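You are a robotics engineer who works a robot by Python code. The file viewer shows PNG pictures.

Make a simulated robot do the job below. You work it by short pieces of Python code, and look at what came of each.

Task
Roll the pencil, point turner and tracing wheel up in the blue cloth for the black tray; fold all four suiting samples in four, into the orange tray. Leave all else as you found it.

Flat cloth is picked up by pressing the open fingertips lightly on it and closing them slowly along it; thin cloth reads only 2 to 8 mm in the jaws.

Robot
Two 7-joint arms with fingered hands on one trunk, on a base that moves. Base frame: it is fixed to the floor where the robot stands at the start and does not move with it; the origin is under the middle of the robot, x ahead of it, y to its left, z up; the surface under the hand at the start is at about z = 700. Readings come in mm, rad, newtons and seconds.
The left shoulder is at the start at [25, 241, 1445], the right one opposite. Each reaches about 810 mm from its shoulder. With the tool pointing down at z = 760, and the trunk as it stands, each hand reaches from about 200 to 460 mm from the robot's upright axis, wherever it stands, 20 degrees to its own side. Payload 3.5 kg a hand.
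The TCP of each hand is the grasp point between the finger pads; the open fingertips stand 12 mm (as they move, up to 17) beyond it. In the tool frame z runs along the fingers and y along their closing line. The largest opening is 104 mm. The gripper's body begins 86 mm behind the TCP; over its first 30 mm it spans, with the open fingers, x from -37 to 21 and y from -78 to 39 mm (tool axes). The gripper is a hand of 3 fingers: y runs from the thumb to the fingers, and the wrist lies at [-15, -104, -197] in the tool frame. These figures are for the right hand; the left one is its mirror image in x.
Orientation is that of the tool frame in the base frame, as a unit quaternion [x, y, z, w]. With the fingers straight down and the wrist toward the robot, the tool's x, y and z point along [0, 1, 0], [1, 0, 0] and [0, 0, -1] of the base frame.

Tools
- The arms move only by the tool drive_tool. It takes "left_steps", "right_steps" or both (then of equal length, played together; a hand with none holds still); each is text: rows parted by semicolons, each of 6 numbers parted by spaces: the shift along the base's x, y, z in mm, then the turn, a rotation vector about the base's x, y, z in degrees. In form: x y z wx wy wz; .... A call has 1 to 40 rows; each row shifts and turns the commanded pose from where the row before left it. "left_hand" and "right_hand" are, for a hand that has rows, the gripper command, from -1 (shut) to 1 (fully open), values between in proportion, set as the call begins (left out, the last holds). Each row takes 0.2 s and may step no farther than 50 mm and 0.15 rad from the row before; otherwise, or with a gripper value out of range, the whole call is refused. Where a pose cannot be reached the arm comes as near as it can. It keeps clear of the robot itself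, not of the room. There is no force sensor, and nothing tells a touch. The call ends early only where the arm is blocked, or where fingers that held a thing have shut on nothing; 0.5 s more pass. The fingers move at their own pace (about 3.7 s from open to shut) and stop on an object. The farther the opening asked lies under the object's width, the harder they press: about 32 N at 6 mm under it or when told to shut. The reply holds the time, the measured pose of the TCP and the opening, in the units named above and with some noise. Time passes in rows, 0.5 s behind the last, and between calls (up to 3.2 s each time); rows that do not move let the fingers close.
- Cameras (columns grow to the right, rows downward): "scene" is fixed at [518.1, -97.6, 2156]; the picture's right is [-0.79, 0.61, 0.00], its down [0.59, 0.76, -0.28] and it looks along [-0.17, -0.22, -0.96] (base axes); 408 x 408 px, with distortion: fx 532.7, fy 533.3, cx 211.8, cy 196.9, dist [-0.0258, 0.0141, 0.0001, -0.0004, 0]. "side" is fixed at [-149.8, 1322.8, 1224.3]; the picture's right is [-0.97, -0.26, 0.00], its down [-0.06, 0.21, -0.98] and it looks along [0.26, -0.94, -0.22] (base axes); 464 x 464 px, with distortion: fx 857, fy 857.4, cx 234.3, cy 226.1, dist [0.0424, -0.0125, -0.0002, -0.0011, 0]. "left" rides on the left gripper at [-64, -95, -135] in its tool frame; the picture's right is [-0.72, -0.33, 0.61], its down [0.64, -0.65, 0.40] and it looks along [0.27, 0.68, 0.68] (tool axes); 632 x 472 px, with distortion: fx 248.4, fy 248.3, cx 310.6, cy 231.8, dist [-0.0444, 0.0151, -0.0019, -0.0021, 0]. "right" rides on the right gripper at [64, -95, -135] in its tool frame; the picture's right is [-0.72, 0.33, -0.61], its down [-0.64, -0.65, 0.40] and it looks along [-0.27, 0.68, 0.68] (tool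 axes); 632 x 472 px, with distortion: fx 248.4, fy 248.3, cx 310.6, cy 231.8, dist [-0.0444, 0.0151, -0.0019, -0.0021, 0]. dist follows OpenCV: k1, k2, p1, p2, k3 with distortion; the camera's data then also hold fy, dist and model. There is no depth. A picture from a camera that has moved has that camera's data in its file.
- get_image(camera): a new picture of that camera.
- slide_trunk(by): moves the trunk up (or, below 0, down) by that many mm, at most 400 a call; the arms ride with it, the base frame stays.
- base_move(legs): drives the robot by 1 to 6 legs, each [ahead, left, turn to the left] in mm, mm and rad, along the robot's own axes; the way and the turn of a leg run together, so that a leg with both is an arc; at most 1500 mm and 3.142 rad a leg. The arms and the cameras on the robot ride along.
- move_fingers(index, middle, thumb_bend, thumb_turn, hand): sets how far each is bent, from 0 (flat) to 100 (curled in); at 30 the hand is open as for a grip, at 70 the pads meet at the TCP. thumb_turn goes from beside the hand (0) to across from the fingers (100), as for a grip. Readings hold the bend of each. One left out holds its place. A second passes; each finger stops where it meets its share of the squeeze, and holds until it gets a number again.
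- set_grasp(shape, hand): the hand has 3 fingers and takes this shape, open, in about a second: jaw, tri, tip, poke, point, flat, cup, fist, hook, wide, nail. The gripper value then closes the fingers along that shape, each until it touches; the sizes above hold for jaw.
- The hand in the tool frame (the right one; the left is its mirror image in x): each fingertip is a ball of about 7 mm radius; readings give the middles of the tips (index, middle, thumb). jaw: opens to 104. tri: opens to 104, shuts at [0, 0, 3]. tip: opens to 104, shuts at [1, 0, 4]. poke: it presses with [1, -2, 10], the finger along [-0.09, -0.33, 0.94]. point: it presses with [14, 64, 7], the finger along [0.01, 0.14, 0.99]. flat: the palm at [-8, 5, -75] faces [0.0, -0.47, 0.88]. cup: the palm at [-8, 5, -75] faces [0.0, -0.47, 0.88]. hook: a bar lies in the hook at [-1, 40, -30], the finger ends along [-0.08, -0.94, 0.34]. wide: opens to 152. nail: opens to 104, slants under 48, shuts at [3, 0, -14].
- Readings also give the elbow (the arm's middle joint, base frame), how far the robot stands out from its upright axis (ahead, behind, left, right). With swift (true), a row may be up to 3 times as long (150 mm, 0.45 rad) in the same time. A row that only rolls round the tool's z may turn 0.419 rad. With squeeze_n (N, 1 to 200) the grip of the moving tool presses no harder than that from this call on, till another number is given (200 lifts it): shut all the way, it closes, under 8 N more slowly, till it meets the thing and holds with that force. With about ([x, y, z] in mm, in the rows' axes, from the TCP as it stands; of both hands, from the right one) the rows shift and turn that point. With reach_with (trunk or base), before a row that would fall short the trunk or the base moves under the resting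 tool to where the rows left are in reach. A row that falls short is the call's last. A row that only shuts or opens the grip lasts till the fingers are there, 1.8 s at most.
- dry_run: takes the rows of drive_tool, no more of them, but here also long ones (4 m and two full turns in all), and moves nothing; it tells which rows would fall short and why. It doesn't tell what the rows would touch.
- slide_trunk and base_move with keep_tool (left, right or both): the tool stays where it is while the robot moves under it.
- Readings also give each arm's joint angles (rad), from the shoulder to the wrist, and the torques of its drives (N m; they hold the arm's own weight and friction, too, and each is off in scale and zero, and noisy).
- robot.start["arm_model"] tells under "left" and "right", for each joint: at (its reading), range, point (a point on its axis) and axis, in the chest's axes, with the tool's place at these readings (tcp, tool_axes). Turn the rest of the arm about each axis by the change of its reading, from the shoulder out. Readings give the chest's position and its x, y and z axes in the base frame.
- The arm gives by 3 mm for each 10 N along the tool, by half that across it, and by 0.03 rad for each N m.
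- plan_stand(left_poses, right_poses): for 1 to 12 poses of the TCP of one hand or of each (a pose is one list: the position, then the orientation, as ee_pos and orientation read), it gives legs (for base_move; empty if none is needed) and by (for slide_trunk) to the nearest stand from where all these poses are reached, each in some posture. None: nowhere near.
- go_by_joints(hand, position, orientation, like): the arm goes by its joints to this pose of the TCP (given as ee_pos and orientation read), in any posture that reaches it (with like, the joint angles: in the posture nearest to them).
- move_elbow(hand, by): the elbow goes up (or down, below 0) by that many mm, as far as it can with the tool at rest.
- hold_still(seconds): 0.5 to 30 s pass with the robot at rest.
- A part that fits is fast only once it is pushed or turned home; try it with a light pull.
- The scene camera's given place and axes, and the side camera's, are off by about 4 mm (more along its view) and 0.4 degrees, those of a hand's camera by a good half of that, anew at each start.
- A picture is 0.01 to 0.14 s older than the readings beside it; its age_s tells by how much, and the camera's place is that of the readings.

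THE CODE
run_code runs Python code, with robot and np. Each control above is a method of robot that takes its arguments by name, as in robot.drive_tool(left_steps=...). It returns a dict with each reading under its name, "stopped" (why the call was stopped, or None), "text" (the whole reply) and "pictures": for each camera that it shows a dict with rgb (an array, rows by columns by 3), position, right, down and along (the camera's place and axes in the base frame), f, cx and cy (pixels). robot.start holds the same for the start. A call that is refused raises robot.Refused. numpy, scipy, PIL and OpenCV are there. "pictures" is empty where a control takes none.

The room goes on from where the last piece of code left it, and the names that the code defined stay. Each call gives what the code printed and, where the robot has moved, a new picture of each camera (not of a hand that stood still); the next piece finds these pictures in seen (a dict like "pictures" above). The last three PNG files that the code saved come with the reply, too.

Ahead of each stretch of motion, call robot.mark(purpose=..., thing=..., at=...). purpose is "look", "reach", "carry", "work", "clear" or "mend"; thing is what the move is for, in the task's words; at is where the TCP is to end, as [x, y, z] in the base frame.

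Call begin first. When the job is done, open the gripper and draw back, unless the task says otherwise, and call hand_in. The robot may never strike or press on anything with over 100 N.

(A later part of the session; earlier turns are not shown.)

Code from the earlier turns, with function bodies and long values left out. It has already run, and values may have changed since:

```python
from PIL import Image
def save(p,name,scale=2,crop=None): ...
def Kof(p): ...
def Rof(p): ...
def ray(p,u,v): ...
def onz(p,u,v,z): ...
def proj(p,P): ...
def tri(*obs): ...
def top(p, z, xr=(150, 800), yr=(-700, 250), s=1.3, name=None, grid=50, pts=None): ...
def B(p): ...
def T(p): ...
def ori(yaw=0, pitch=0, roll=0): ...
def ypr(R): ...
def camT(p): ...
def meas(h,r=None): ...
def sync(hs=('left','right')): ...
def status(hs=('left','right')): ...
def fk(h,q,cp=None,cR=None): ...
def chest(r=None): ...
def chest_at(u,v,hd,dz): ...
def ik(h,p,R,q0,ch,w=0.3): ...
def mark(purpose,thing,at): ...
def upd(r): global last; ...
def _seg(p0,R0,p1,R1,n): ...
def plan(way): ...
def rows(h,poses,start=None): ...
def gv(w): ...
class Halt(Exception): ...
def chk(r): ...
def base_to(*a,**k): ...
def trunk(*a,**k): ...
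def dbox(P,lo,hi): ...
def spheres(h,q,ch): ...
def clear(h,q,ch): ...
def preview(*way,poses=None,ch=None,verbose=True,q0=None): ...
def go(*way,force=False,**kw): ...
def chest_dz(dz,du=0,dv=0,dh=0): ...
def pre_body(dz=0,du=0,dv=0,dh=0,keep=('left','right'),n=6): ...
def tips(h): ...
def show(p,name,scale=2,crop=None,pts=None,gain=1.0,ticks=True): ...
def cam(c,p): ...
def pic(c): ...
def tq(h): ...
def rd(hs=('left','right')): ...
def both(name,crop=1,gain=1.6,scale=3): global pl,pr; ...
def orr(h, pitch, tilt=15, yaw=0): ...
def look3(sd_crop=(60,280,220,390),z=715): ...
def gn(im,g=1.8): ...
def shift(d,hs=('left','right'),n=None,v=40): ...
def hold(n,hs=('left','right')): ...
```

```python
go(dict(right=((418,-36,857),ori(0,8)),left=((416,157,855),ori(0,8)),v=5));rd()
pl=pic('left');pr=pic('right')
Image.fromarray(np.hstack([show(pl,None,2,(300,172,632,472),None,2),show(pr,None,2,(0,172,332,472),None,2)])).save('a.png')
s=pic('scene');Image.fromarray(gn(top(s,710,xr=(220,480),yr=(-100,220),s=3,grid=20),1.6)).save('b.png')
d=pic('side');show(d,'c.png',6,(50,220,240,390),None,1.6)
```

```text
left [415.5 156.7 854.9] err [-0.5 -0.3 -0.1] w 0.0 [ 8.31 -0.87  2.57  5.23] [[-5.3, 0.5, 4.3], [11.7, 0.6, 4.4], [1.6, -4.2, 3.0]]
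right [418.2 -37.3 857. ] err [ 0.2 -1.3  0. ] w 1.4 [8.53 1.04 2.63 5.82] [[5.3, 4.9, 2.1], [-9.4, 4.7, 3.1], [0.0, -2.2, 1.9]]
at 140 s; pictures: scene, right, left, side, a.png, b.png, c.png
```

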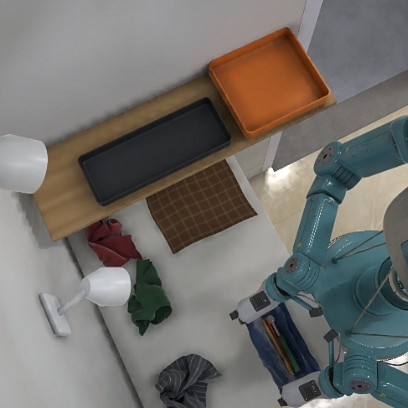

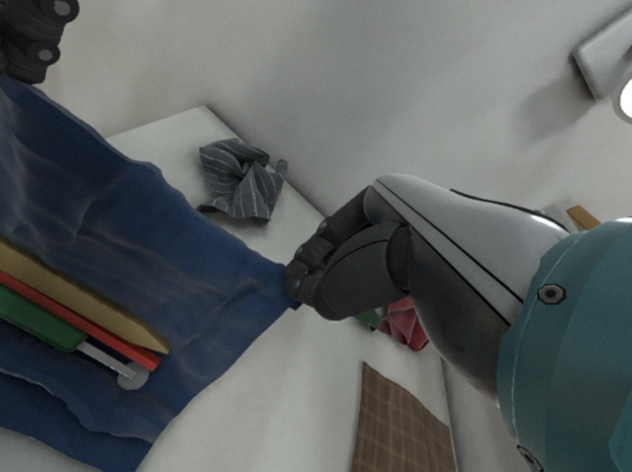

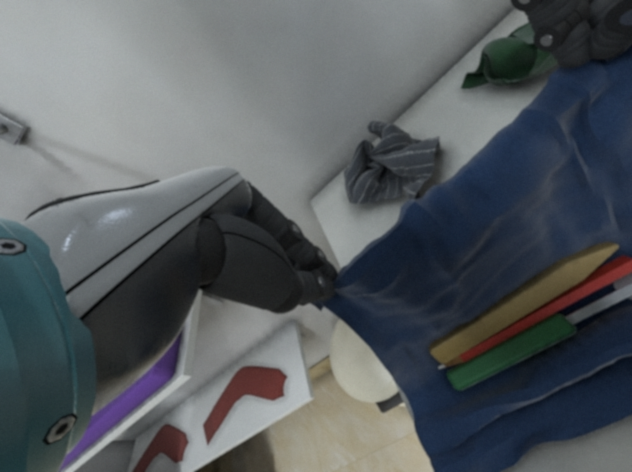

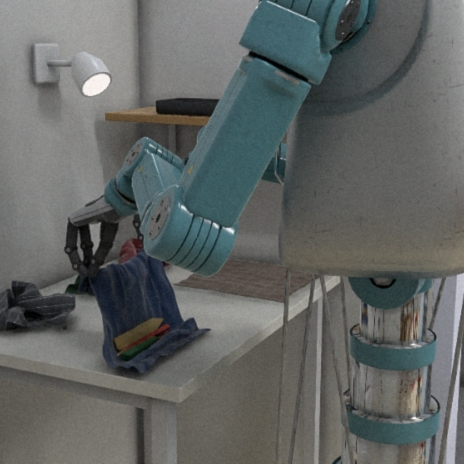

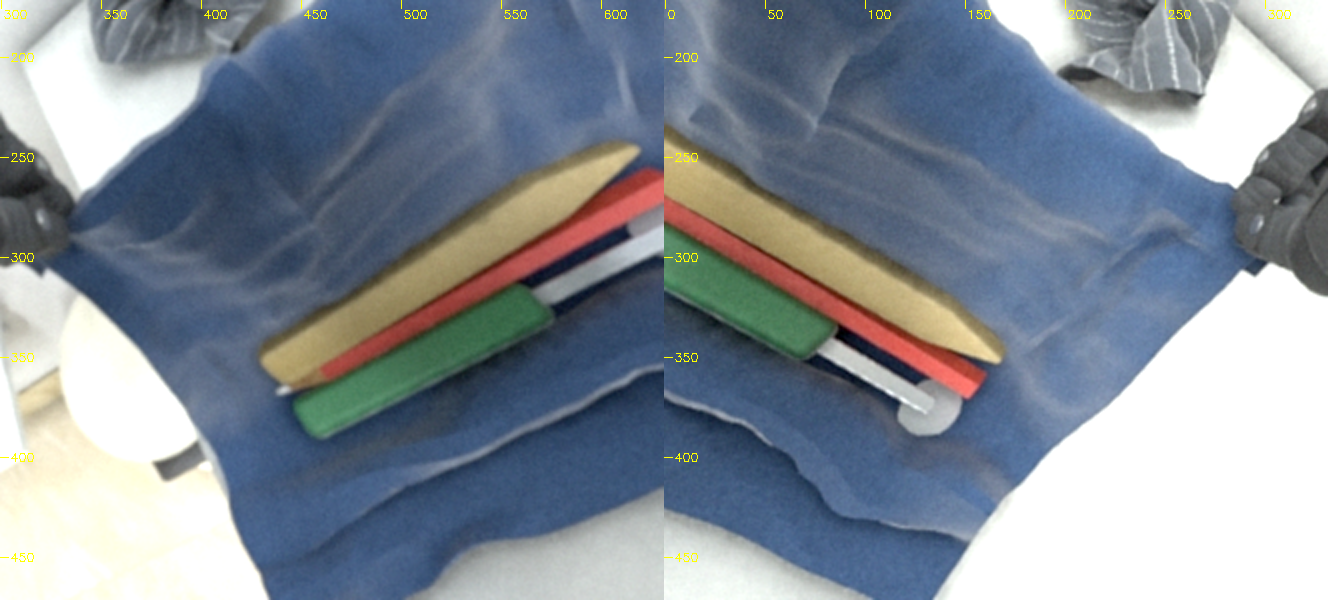

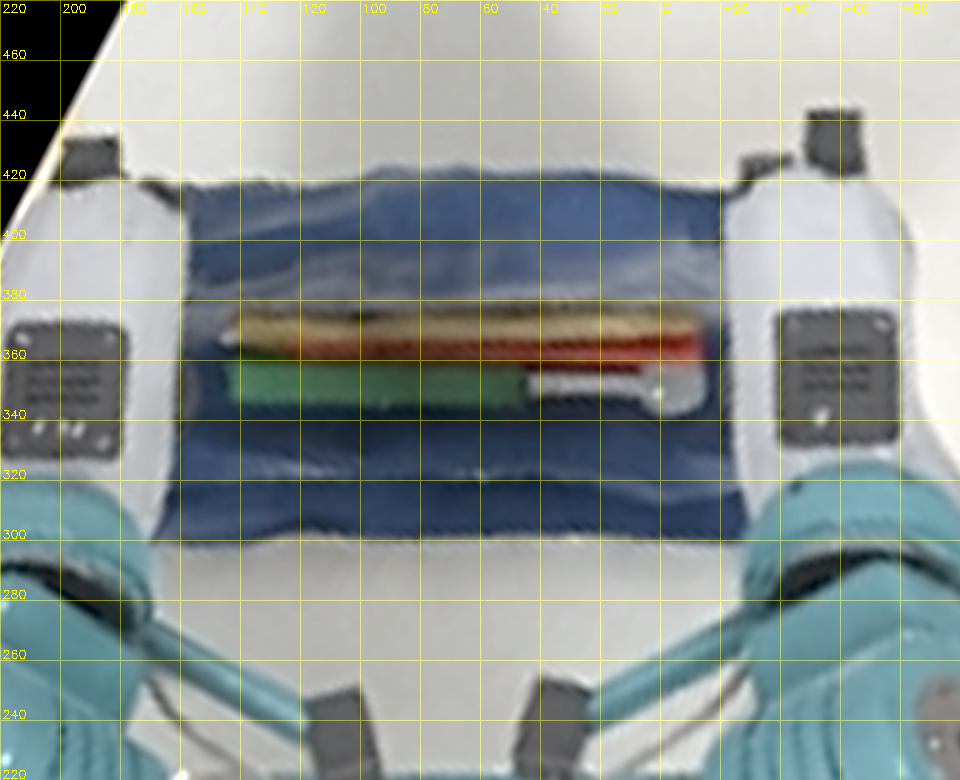

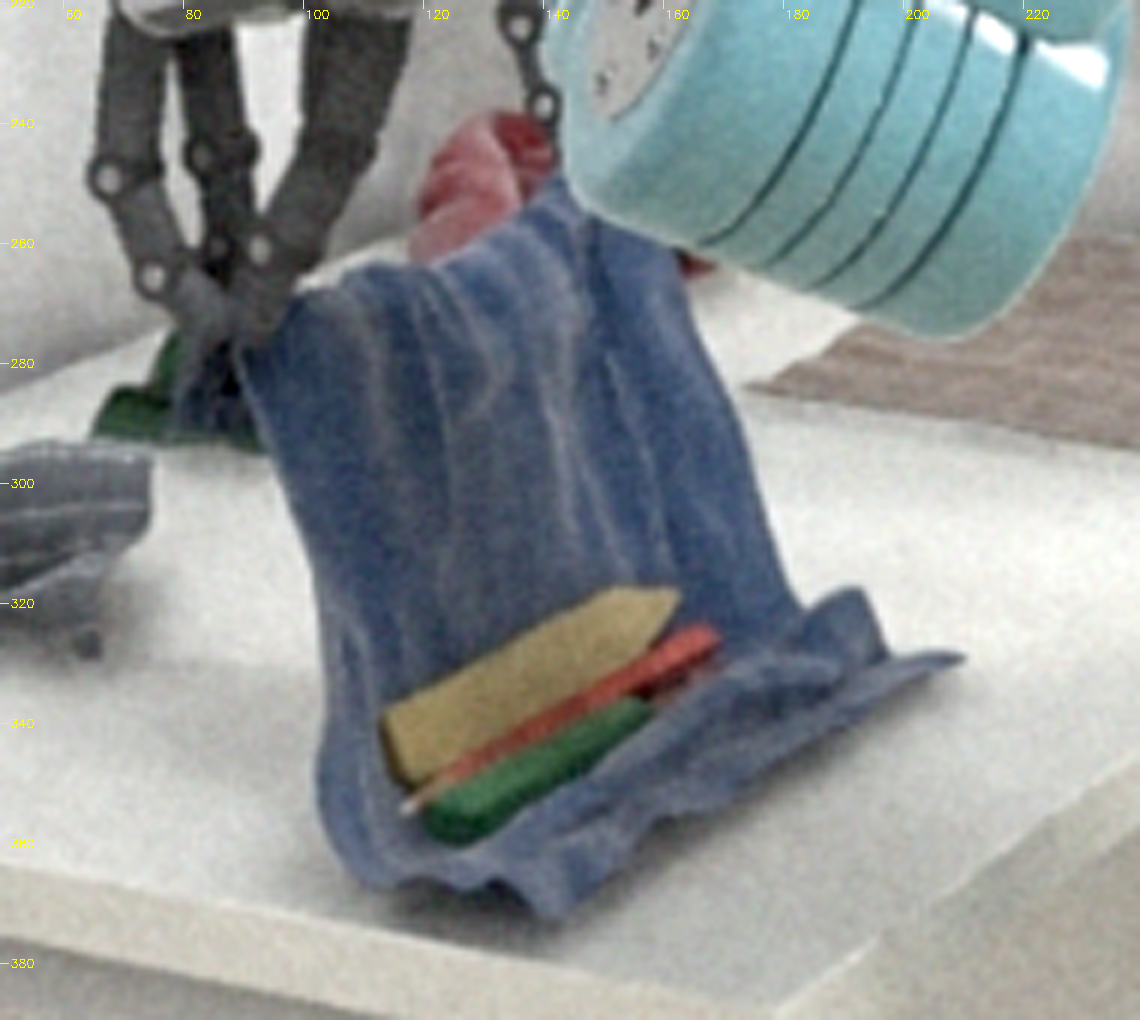

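```python
mark('work','blue cloth',[500,-38,718])
way=[dict(right=((458,-38,825),ori(0,14)),left=((458,158,825),ori(0,14)),v=16),dict(right=((490,-38,775),ori(0,18)),left=((490,158,775),ori(0,18)),v=16),dict(right=((503,-38,742),None),left=((503,158,742),None),v=12),dict(right=((497,-38,718),ori(0,12)),left=((497,158,718),ori(0,12)),v=8)]
preview(*way);go(*way);rd()
go(shift((-4,0,5),n=4),L=24,R=24,squeeze_n=200)
mark('reach','blue cloth',[330,-34,745])
go(shift((-8,0,25),v=15),dict(right=((335,-34,752),ori(0,0)),left=((335,163,752),ori(0,0)),v=35),L=40,R=40);rd()
pl=pic('left');pr=pic('right')
a=top(pl,706,xr=(270,440),yr=(-100,220),s=3.5,grid=20);b=top(pr,706,xr=(270,440),yr=(-100,220),s=3.5,grid=20)
Image.fromarray(gn(np.vstack([a,b]),2.0)).save('a.png')
s=pic('scene');Image.fromarray(gn(top(s,706,xr=(260,560),yr=(-100,220),s=3,grid=20),1.6)).save('b.png')
d=pic('side');show(d,'c.png',6,(20,280,240,390),None,1.6)
```

```text
left 15 rows; clearance (75, 'table', 14, 14) ik err 0.0 end elbow [ 149.  315. 1017.] q [ 0.64  0.02 -0.94  0.81 -0.39 -0.65  1.23] ext 556
right 15 rows; clearance (57, 'shelf', 5, 0) ik err 0.0 end elbow [ 126. -171. 1002.] q [ 0.53  0.13 -0.73  0.97 -0.33 -0.6   1.  ] ext 540
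left [496.7 158.6 717.7] err [-0.3  0.6 -0.3] w 0.0 [10.27 -2.36  1.49  4.53] [[-5.3, 0.5, 4.3], [11.7, 0.6, 4.4], [1.6, -4.2, 3.0]]
right [497.2 -38.7 718.7] err [ 0.2 -0.7  0.7] w 1.4 [10.64  0.42  2.05  5.42] [[5.3, 4.9, 2.1], [-9.4, 4.7, 3.1], [0.0, -2.2, 1.9]]
left [334.2 163.  751.6] err [-0.8  0.  -0.4] w 39.4 [ 6.39 -1.53  1.87  4.72] [[-6.9, 27.3, 4.1], [12.1, 27.1, 3.7], [0.0, -28.3, 2.5]]
right [334.4 -35.  751.9] err [-0.6 -1.  -0.1] w 39.2 [6.16 0.87 1.81 6.  ] [[6.2, 26.6, 4.1], [-10.8, 27.6, 3.8], [0.2, -28.5, 3.2]]
at 147 s; pictures: scene, right, left, side, a.png, b.png, c.png
```

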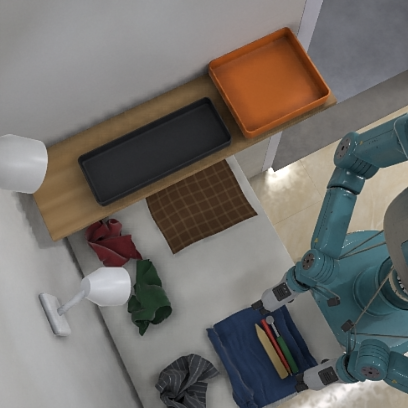

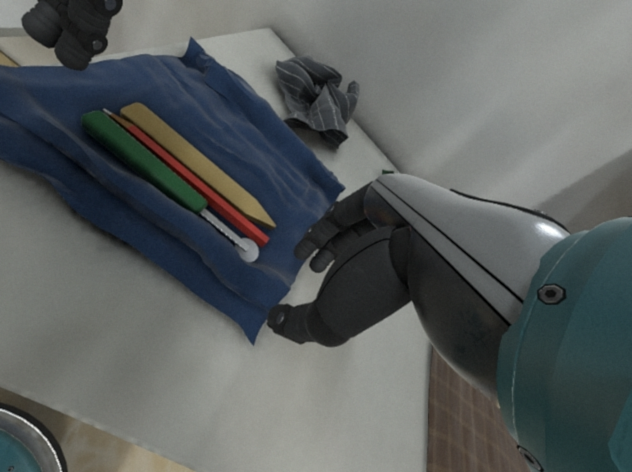

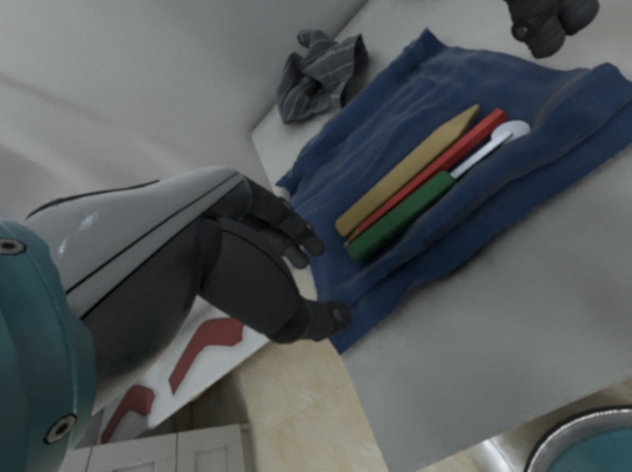

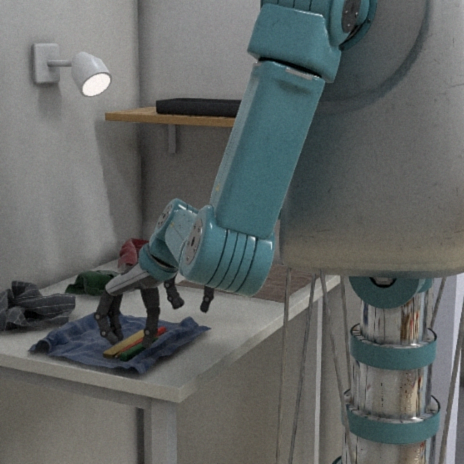

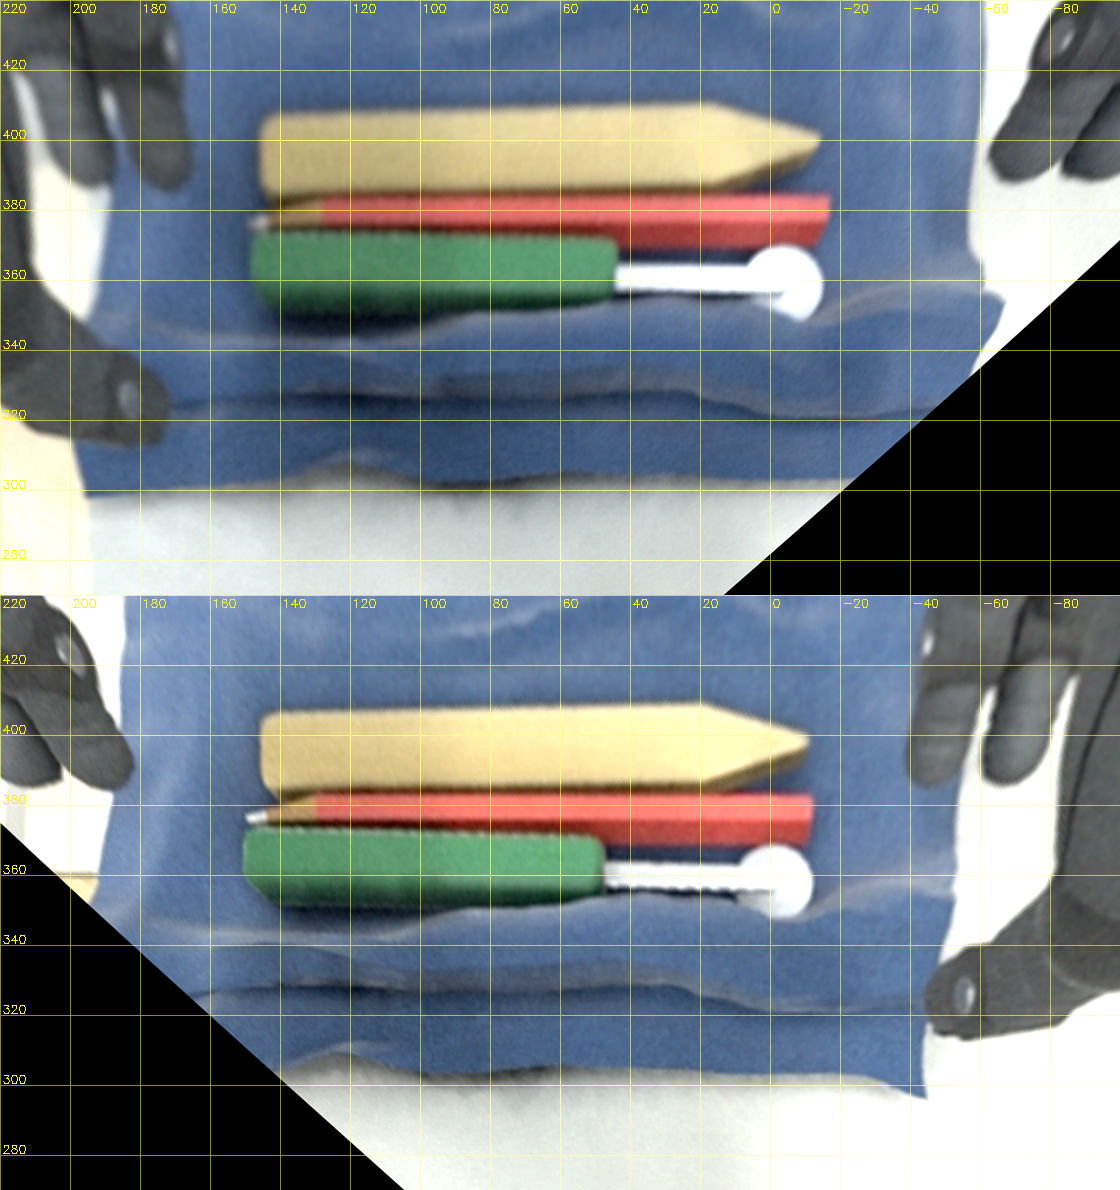

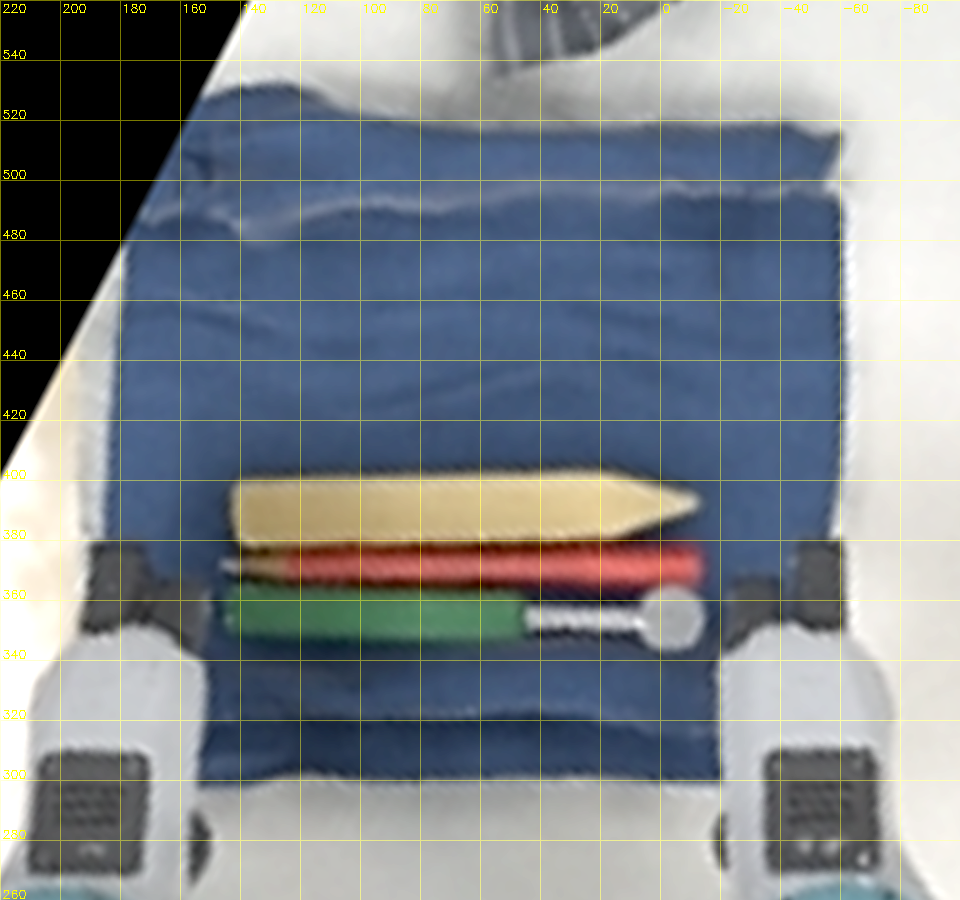

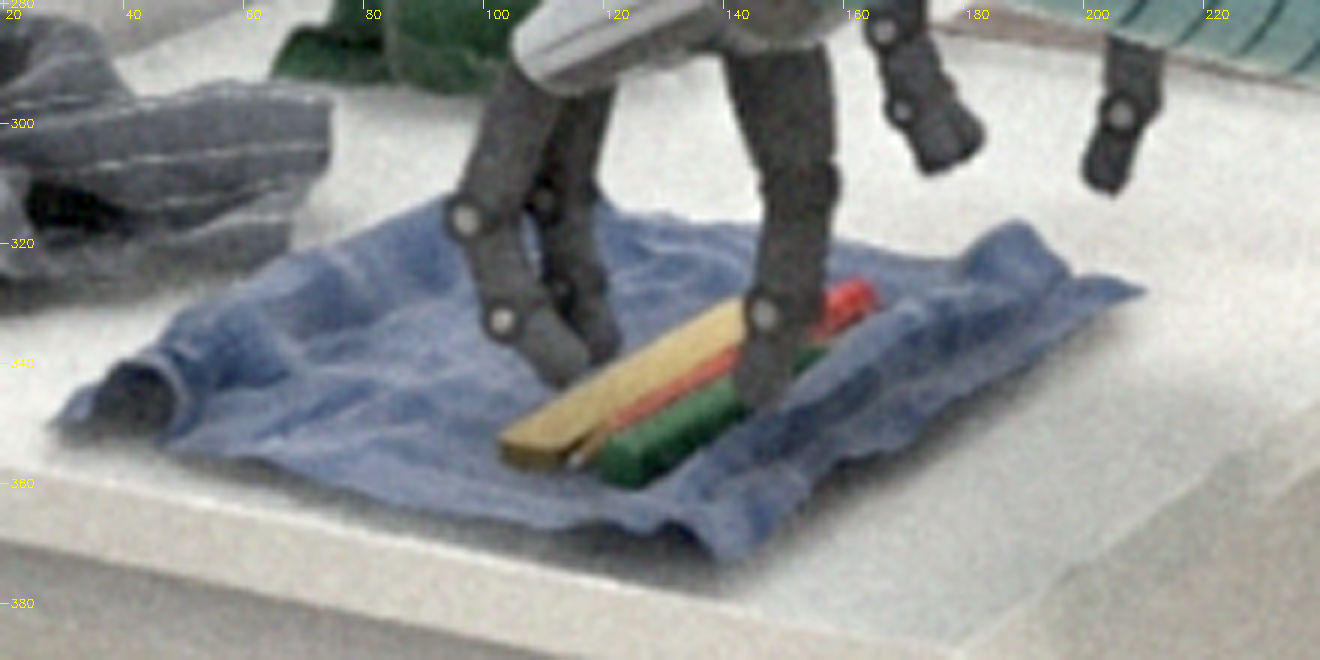

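```python
mark('reach','blue cloth',[311,-29,710])
go(dict(right=((311,-28,728),ori(0,0)),left=((311,168,728),ori(0,0)),v=12),dict(right=((311,-28,710.5),None),left=((311,168,710.5),None),v=6),L=34,R=34);rd()
both('a.png',1,2.0)
d=pic('side');show(d,'c.png',7,(90,290,250,390),None,1.6)
```

```text
left [310.5 168.1 711.8] err [-0.5  0.1  1.3] w 35.4 [ 3.87 -0.56  0.91  4.02] [[-5.6, 23.2, 3.7], [11.3, 23.9, 2.2], [0.0, -25.1, 2.4]]
right [311.5 -28.5 712.5] err [ 0.5 -0.5  2. ] w 33.5 [3.86 0.97 0.84 4.4 ] [[6.1, 23.1, 4.0], [-11.4, 24.4, 4.1], [0.7, -25.6, 2.7]]
at 148 s; pictures: scene, right, left, side, a.png, c.png
```

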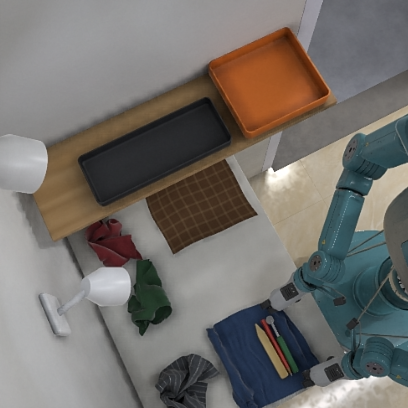

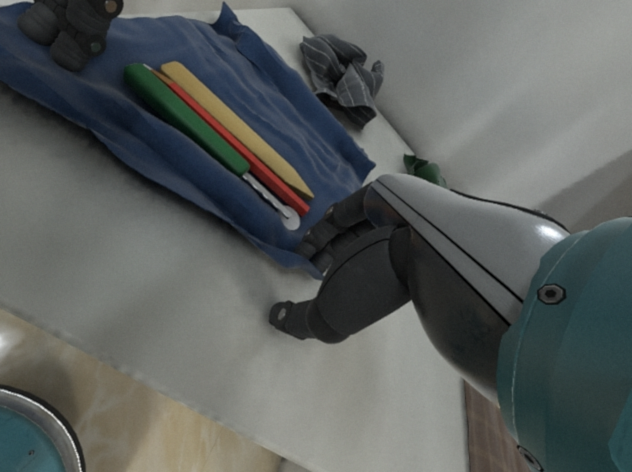

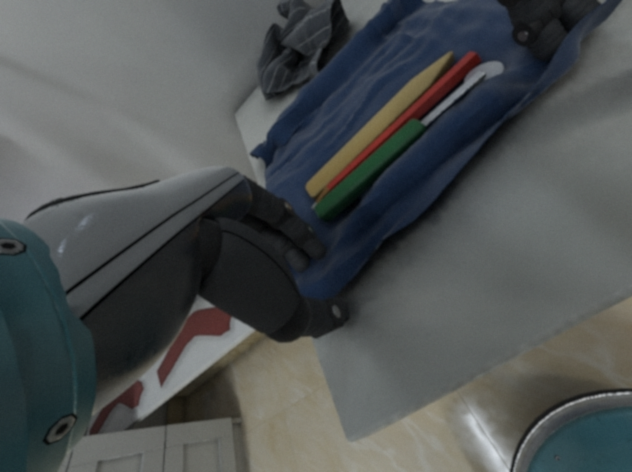

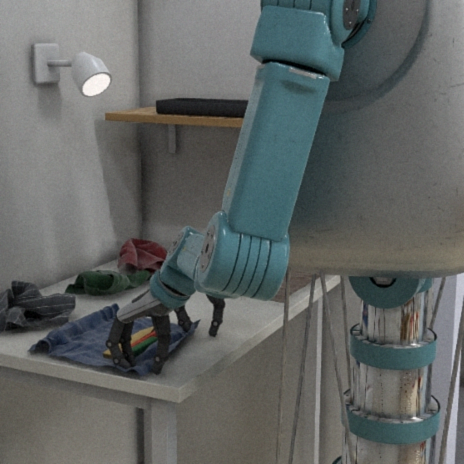

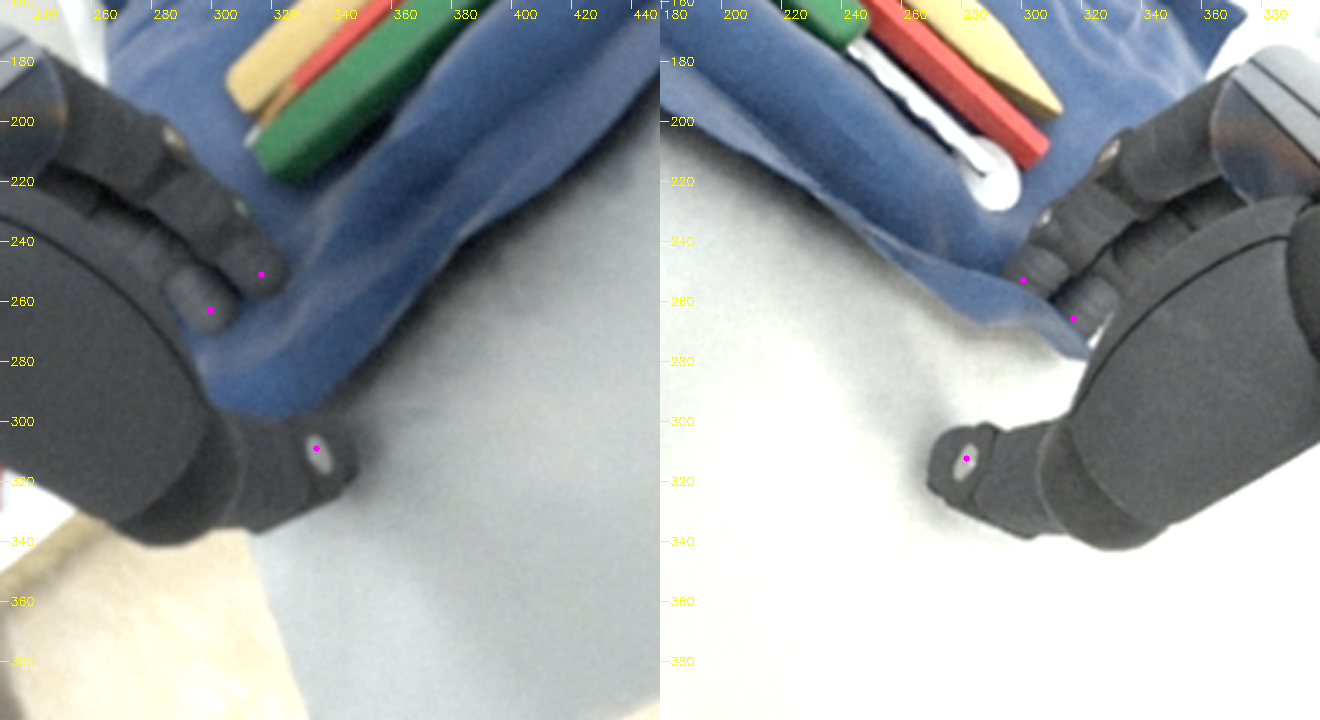

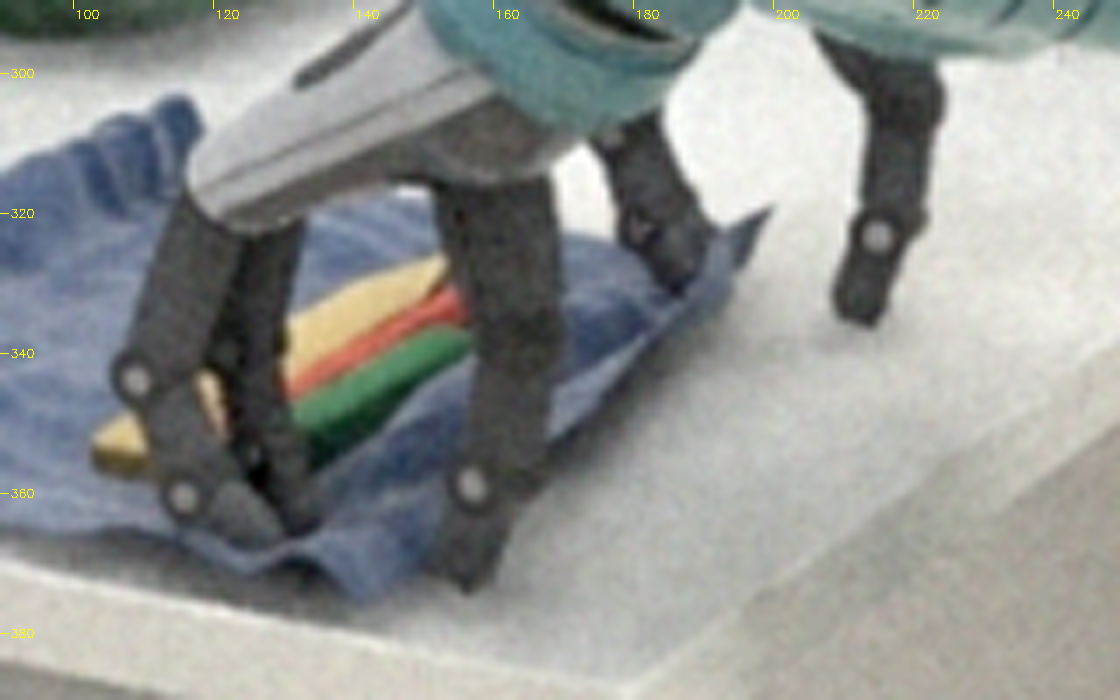

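```python
mark('work','blue cloth',[330,-28,730])
go(dict(right=((328,-28,711.5),None),n=7),hold(4,['right']),R=0,squeeze_n=7);rd(['right'])
go(hold(2),dict(right=((330,-28,730),ori(0,-5)),left=((304,168,722),None),v=6),R=0,squeeze_n=14);rd()
both('a.png',2,2.0)
d=pic('side');show(d,'c.png',7,(90,290,250,390),None,1.6)
```

```text
right [328.1 -28.  712.8] err [ 0.1 -0.   1.3] w 0.0 [4.7  1.24 1.26 4.7 ] [[6.2, 3.0, 3.6], [-10.4, 3.3, 4.7], [-0.8, -7.8, 4.1]]
left [304.2 168.3 721.8] err [ 0.2  0.3 -0.2] w 35.6 [ 4.9  -0.47  1.53  5.33] [[-6.7, 24.2, 3.4], [10.7, 24.3, 4.8], [0.0, -25.1, 2.4]]
right [330.  -28.  729.4] err [-0.   0.  -0.6] w 0.0 [6.43 1.61 1.91 6.  ] [[6.2, 3.0, 3.6], [-11.1, 3.4, 3.8], [-0.9, -7.2, 4.2]]
at 153 s; pictures: scene, right, left, side, a.png, c.png
```

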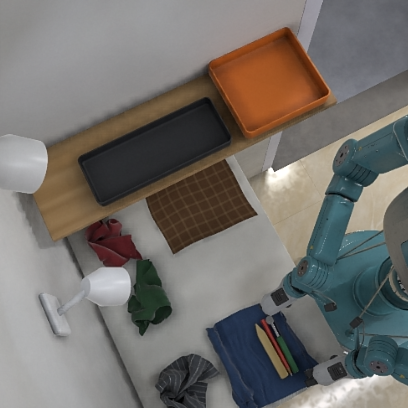

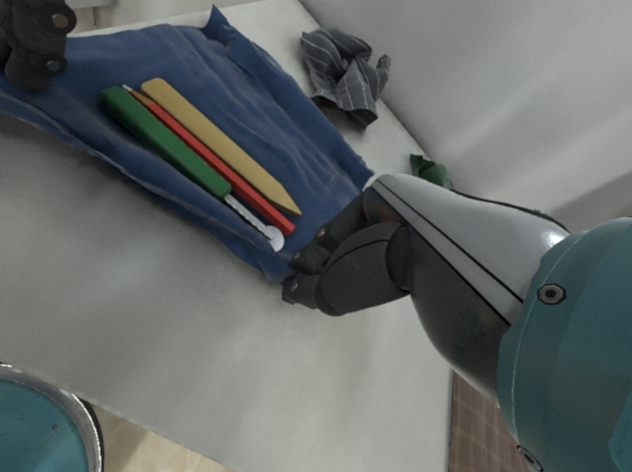

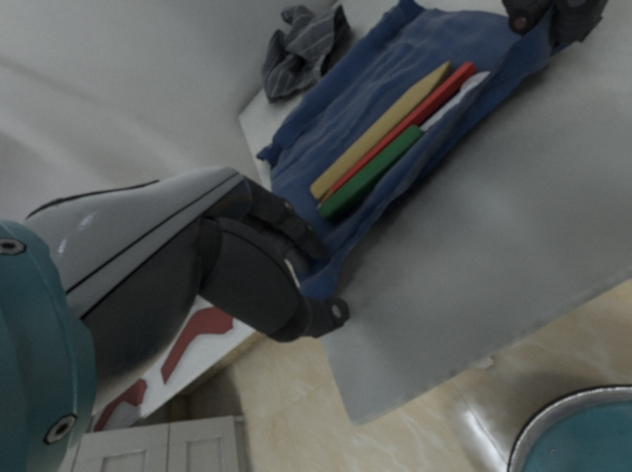

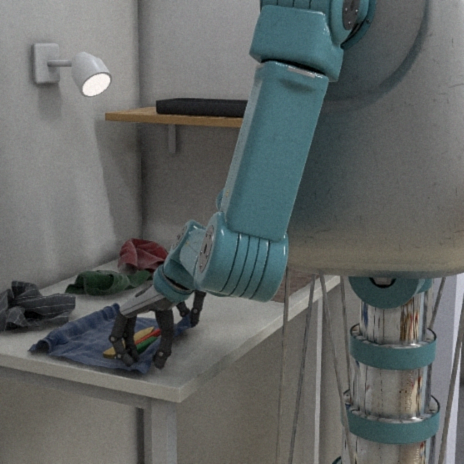

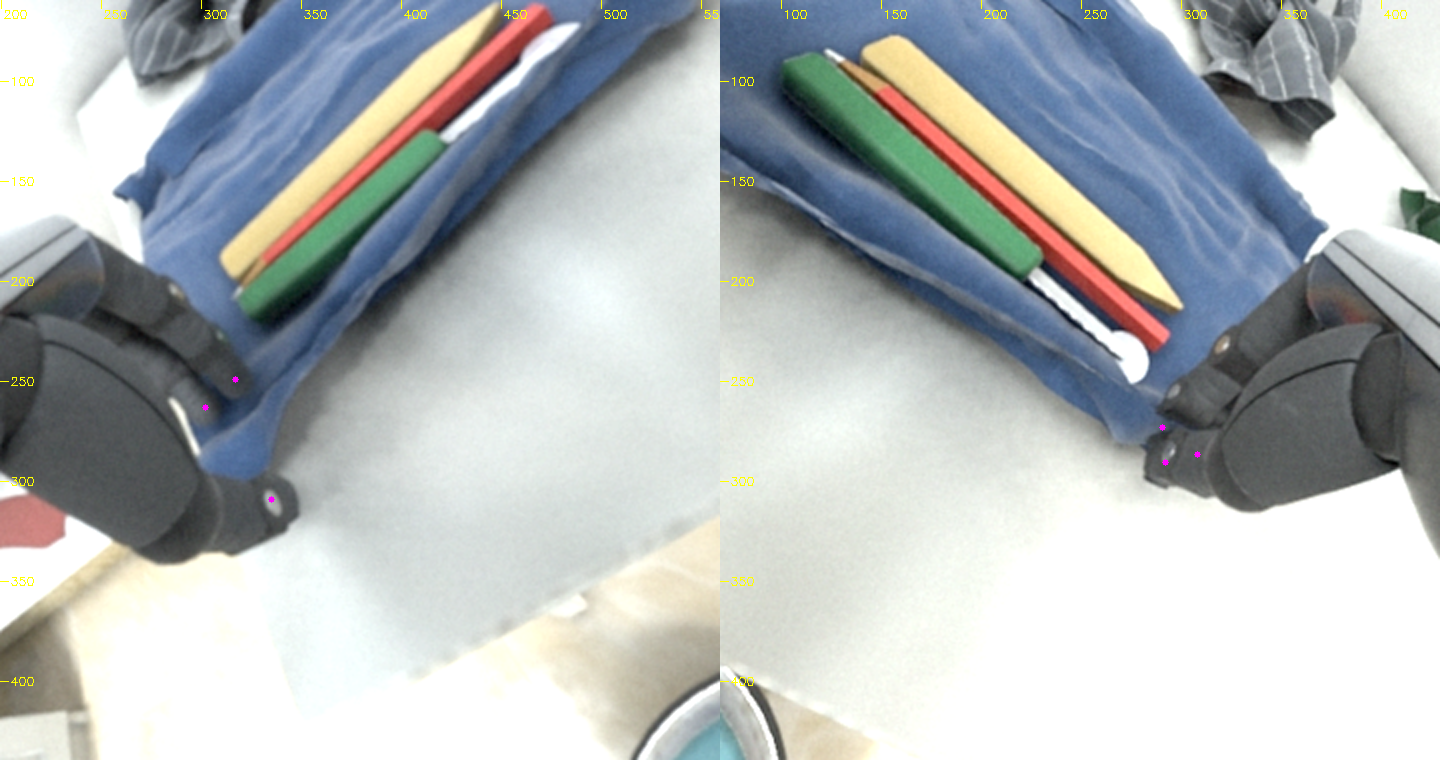

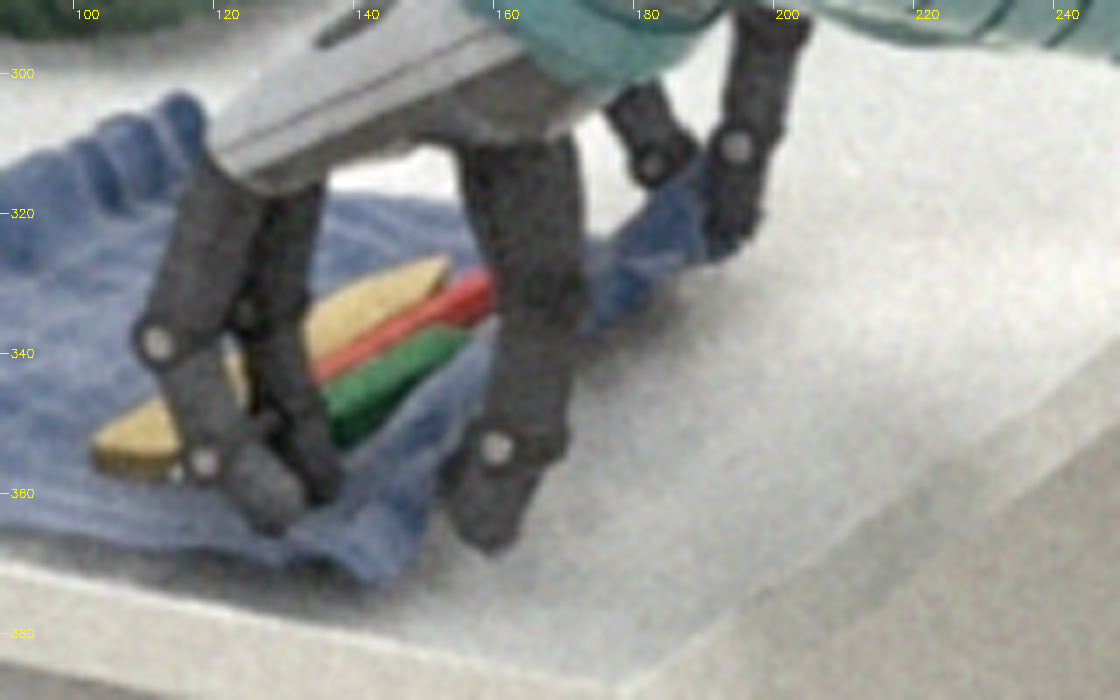

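```python
go(dict(left=((305,163,711),None),v=5));rd(['left'])
both('a.png',2,2.0)
d=pic('side');show(d,'c.png',7,(90,290,250,390),None,1.6)
```

```text
left [304.6 163.5 711.8] err [-0.4  0.5  0.8] w 35.6 [ 4.7  -1.65  1.05  4.28] [[-6.7, 24.2, 3.4], [10.7, 24.3, 4.8], [0.0, -25.1, 2.4]]
at 154 s; pictures: scene, left, side, a.png, c.png
```

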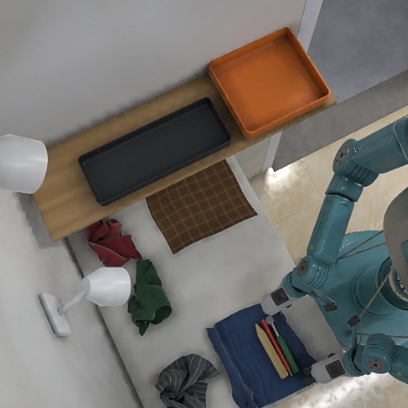

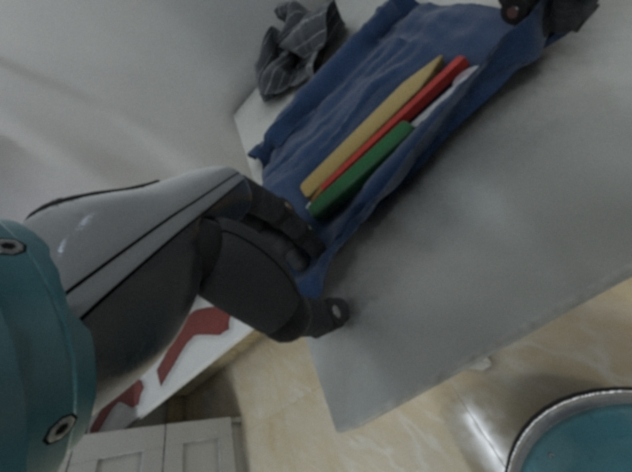

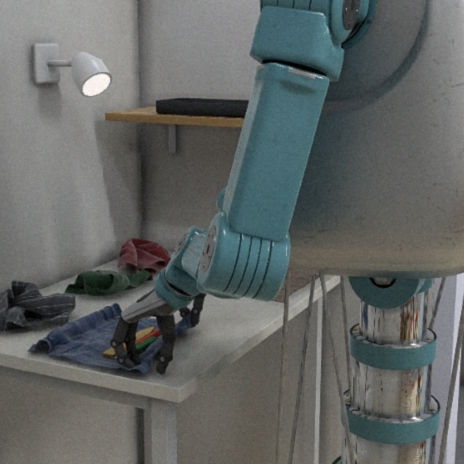

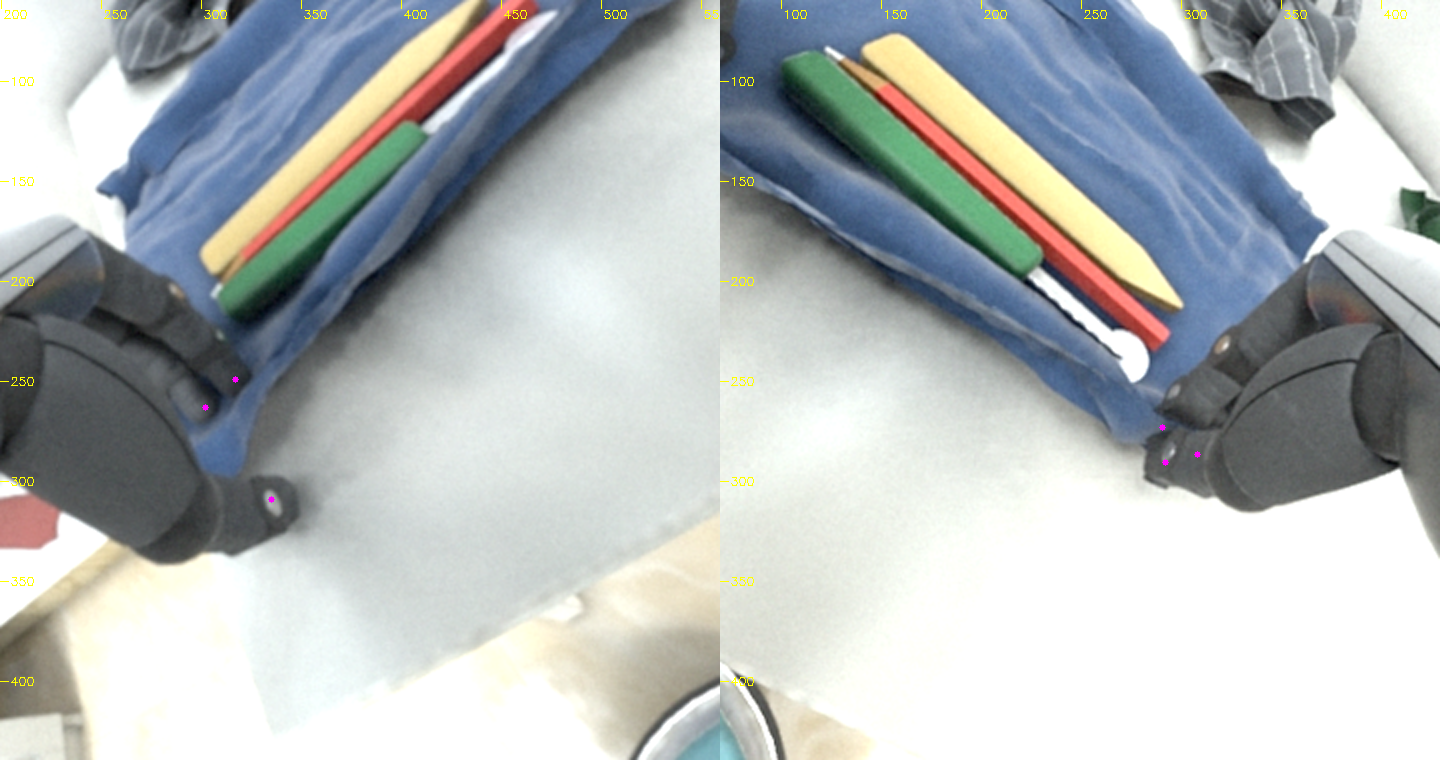

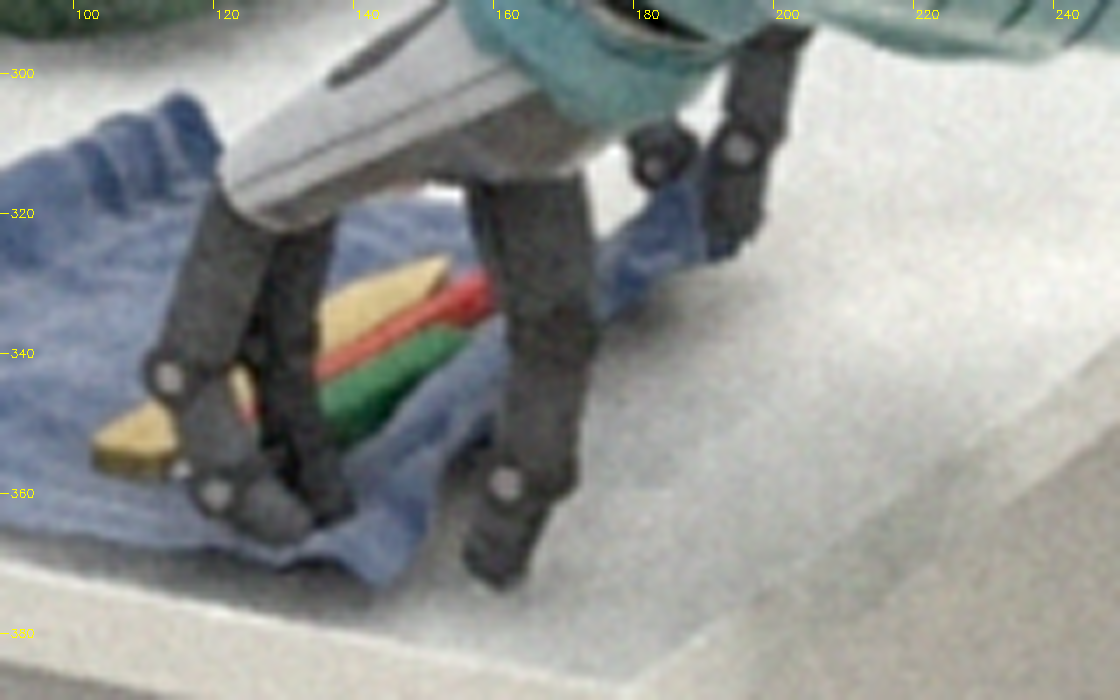

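```python
go(dict(left=((322,163,711.5),None),n=7),hold(4,['left']),L=0,squeeze_n=7);rd(['left'])
go(hold(2),dict(left=((328,164,730),ori(0,-5)),right=(None,None),v=6),L=0,squeeze_n=14);rd()
both('a.png',2,2.0)
d=pic('side');show(d,'c.png',7,(90,290,250,390),None,1.6)
```

```text
left [322.2 163.2 712.7] err [0.2 0.2 1.2] w 0.0 [ 4.39 -0.25  1.22  3.19] [[-5.2, 3.6, 4.2], [12.7, -0.3, 4.0], [1.7, -9.7, 3.6]]
left [327.8 164.4 729.9] err [-0.2  0.4 -0.1] w 0.0 [ 6.63 -1.7   1.78  4.66] [[-8.2, -0.1, 2.7], [10.2, 0.0, 4.2], [1.7, -9.7, 3.6]]
right [329.8 -28.3 729.1] err [-0.2 -0.3 -0.9] w 0.0 [6.18 1.01 2.06 6.1 ] [[6.2, 3.0, 3.6], [-11.1, 3.4, 3.8], [-0.9, -7.2, 4.2]]
at 158 s; pictures: scene, left, side, a.png, c.png
```

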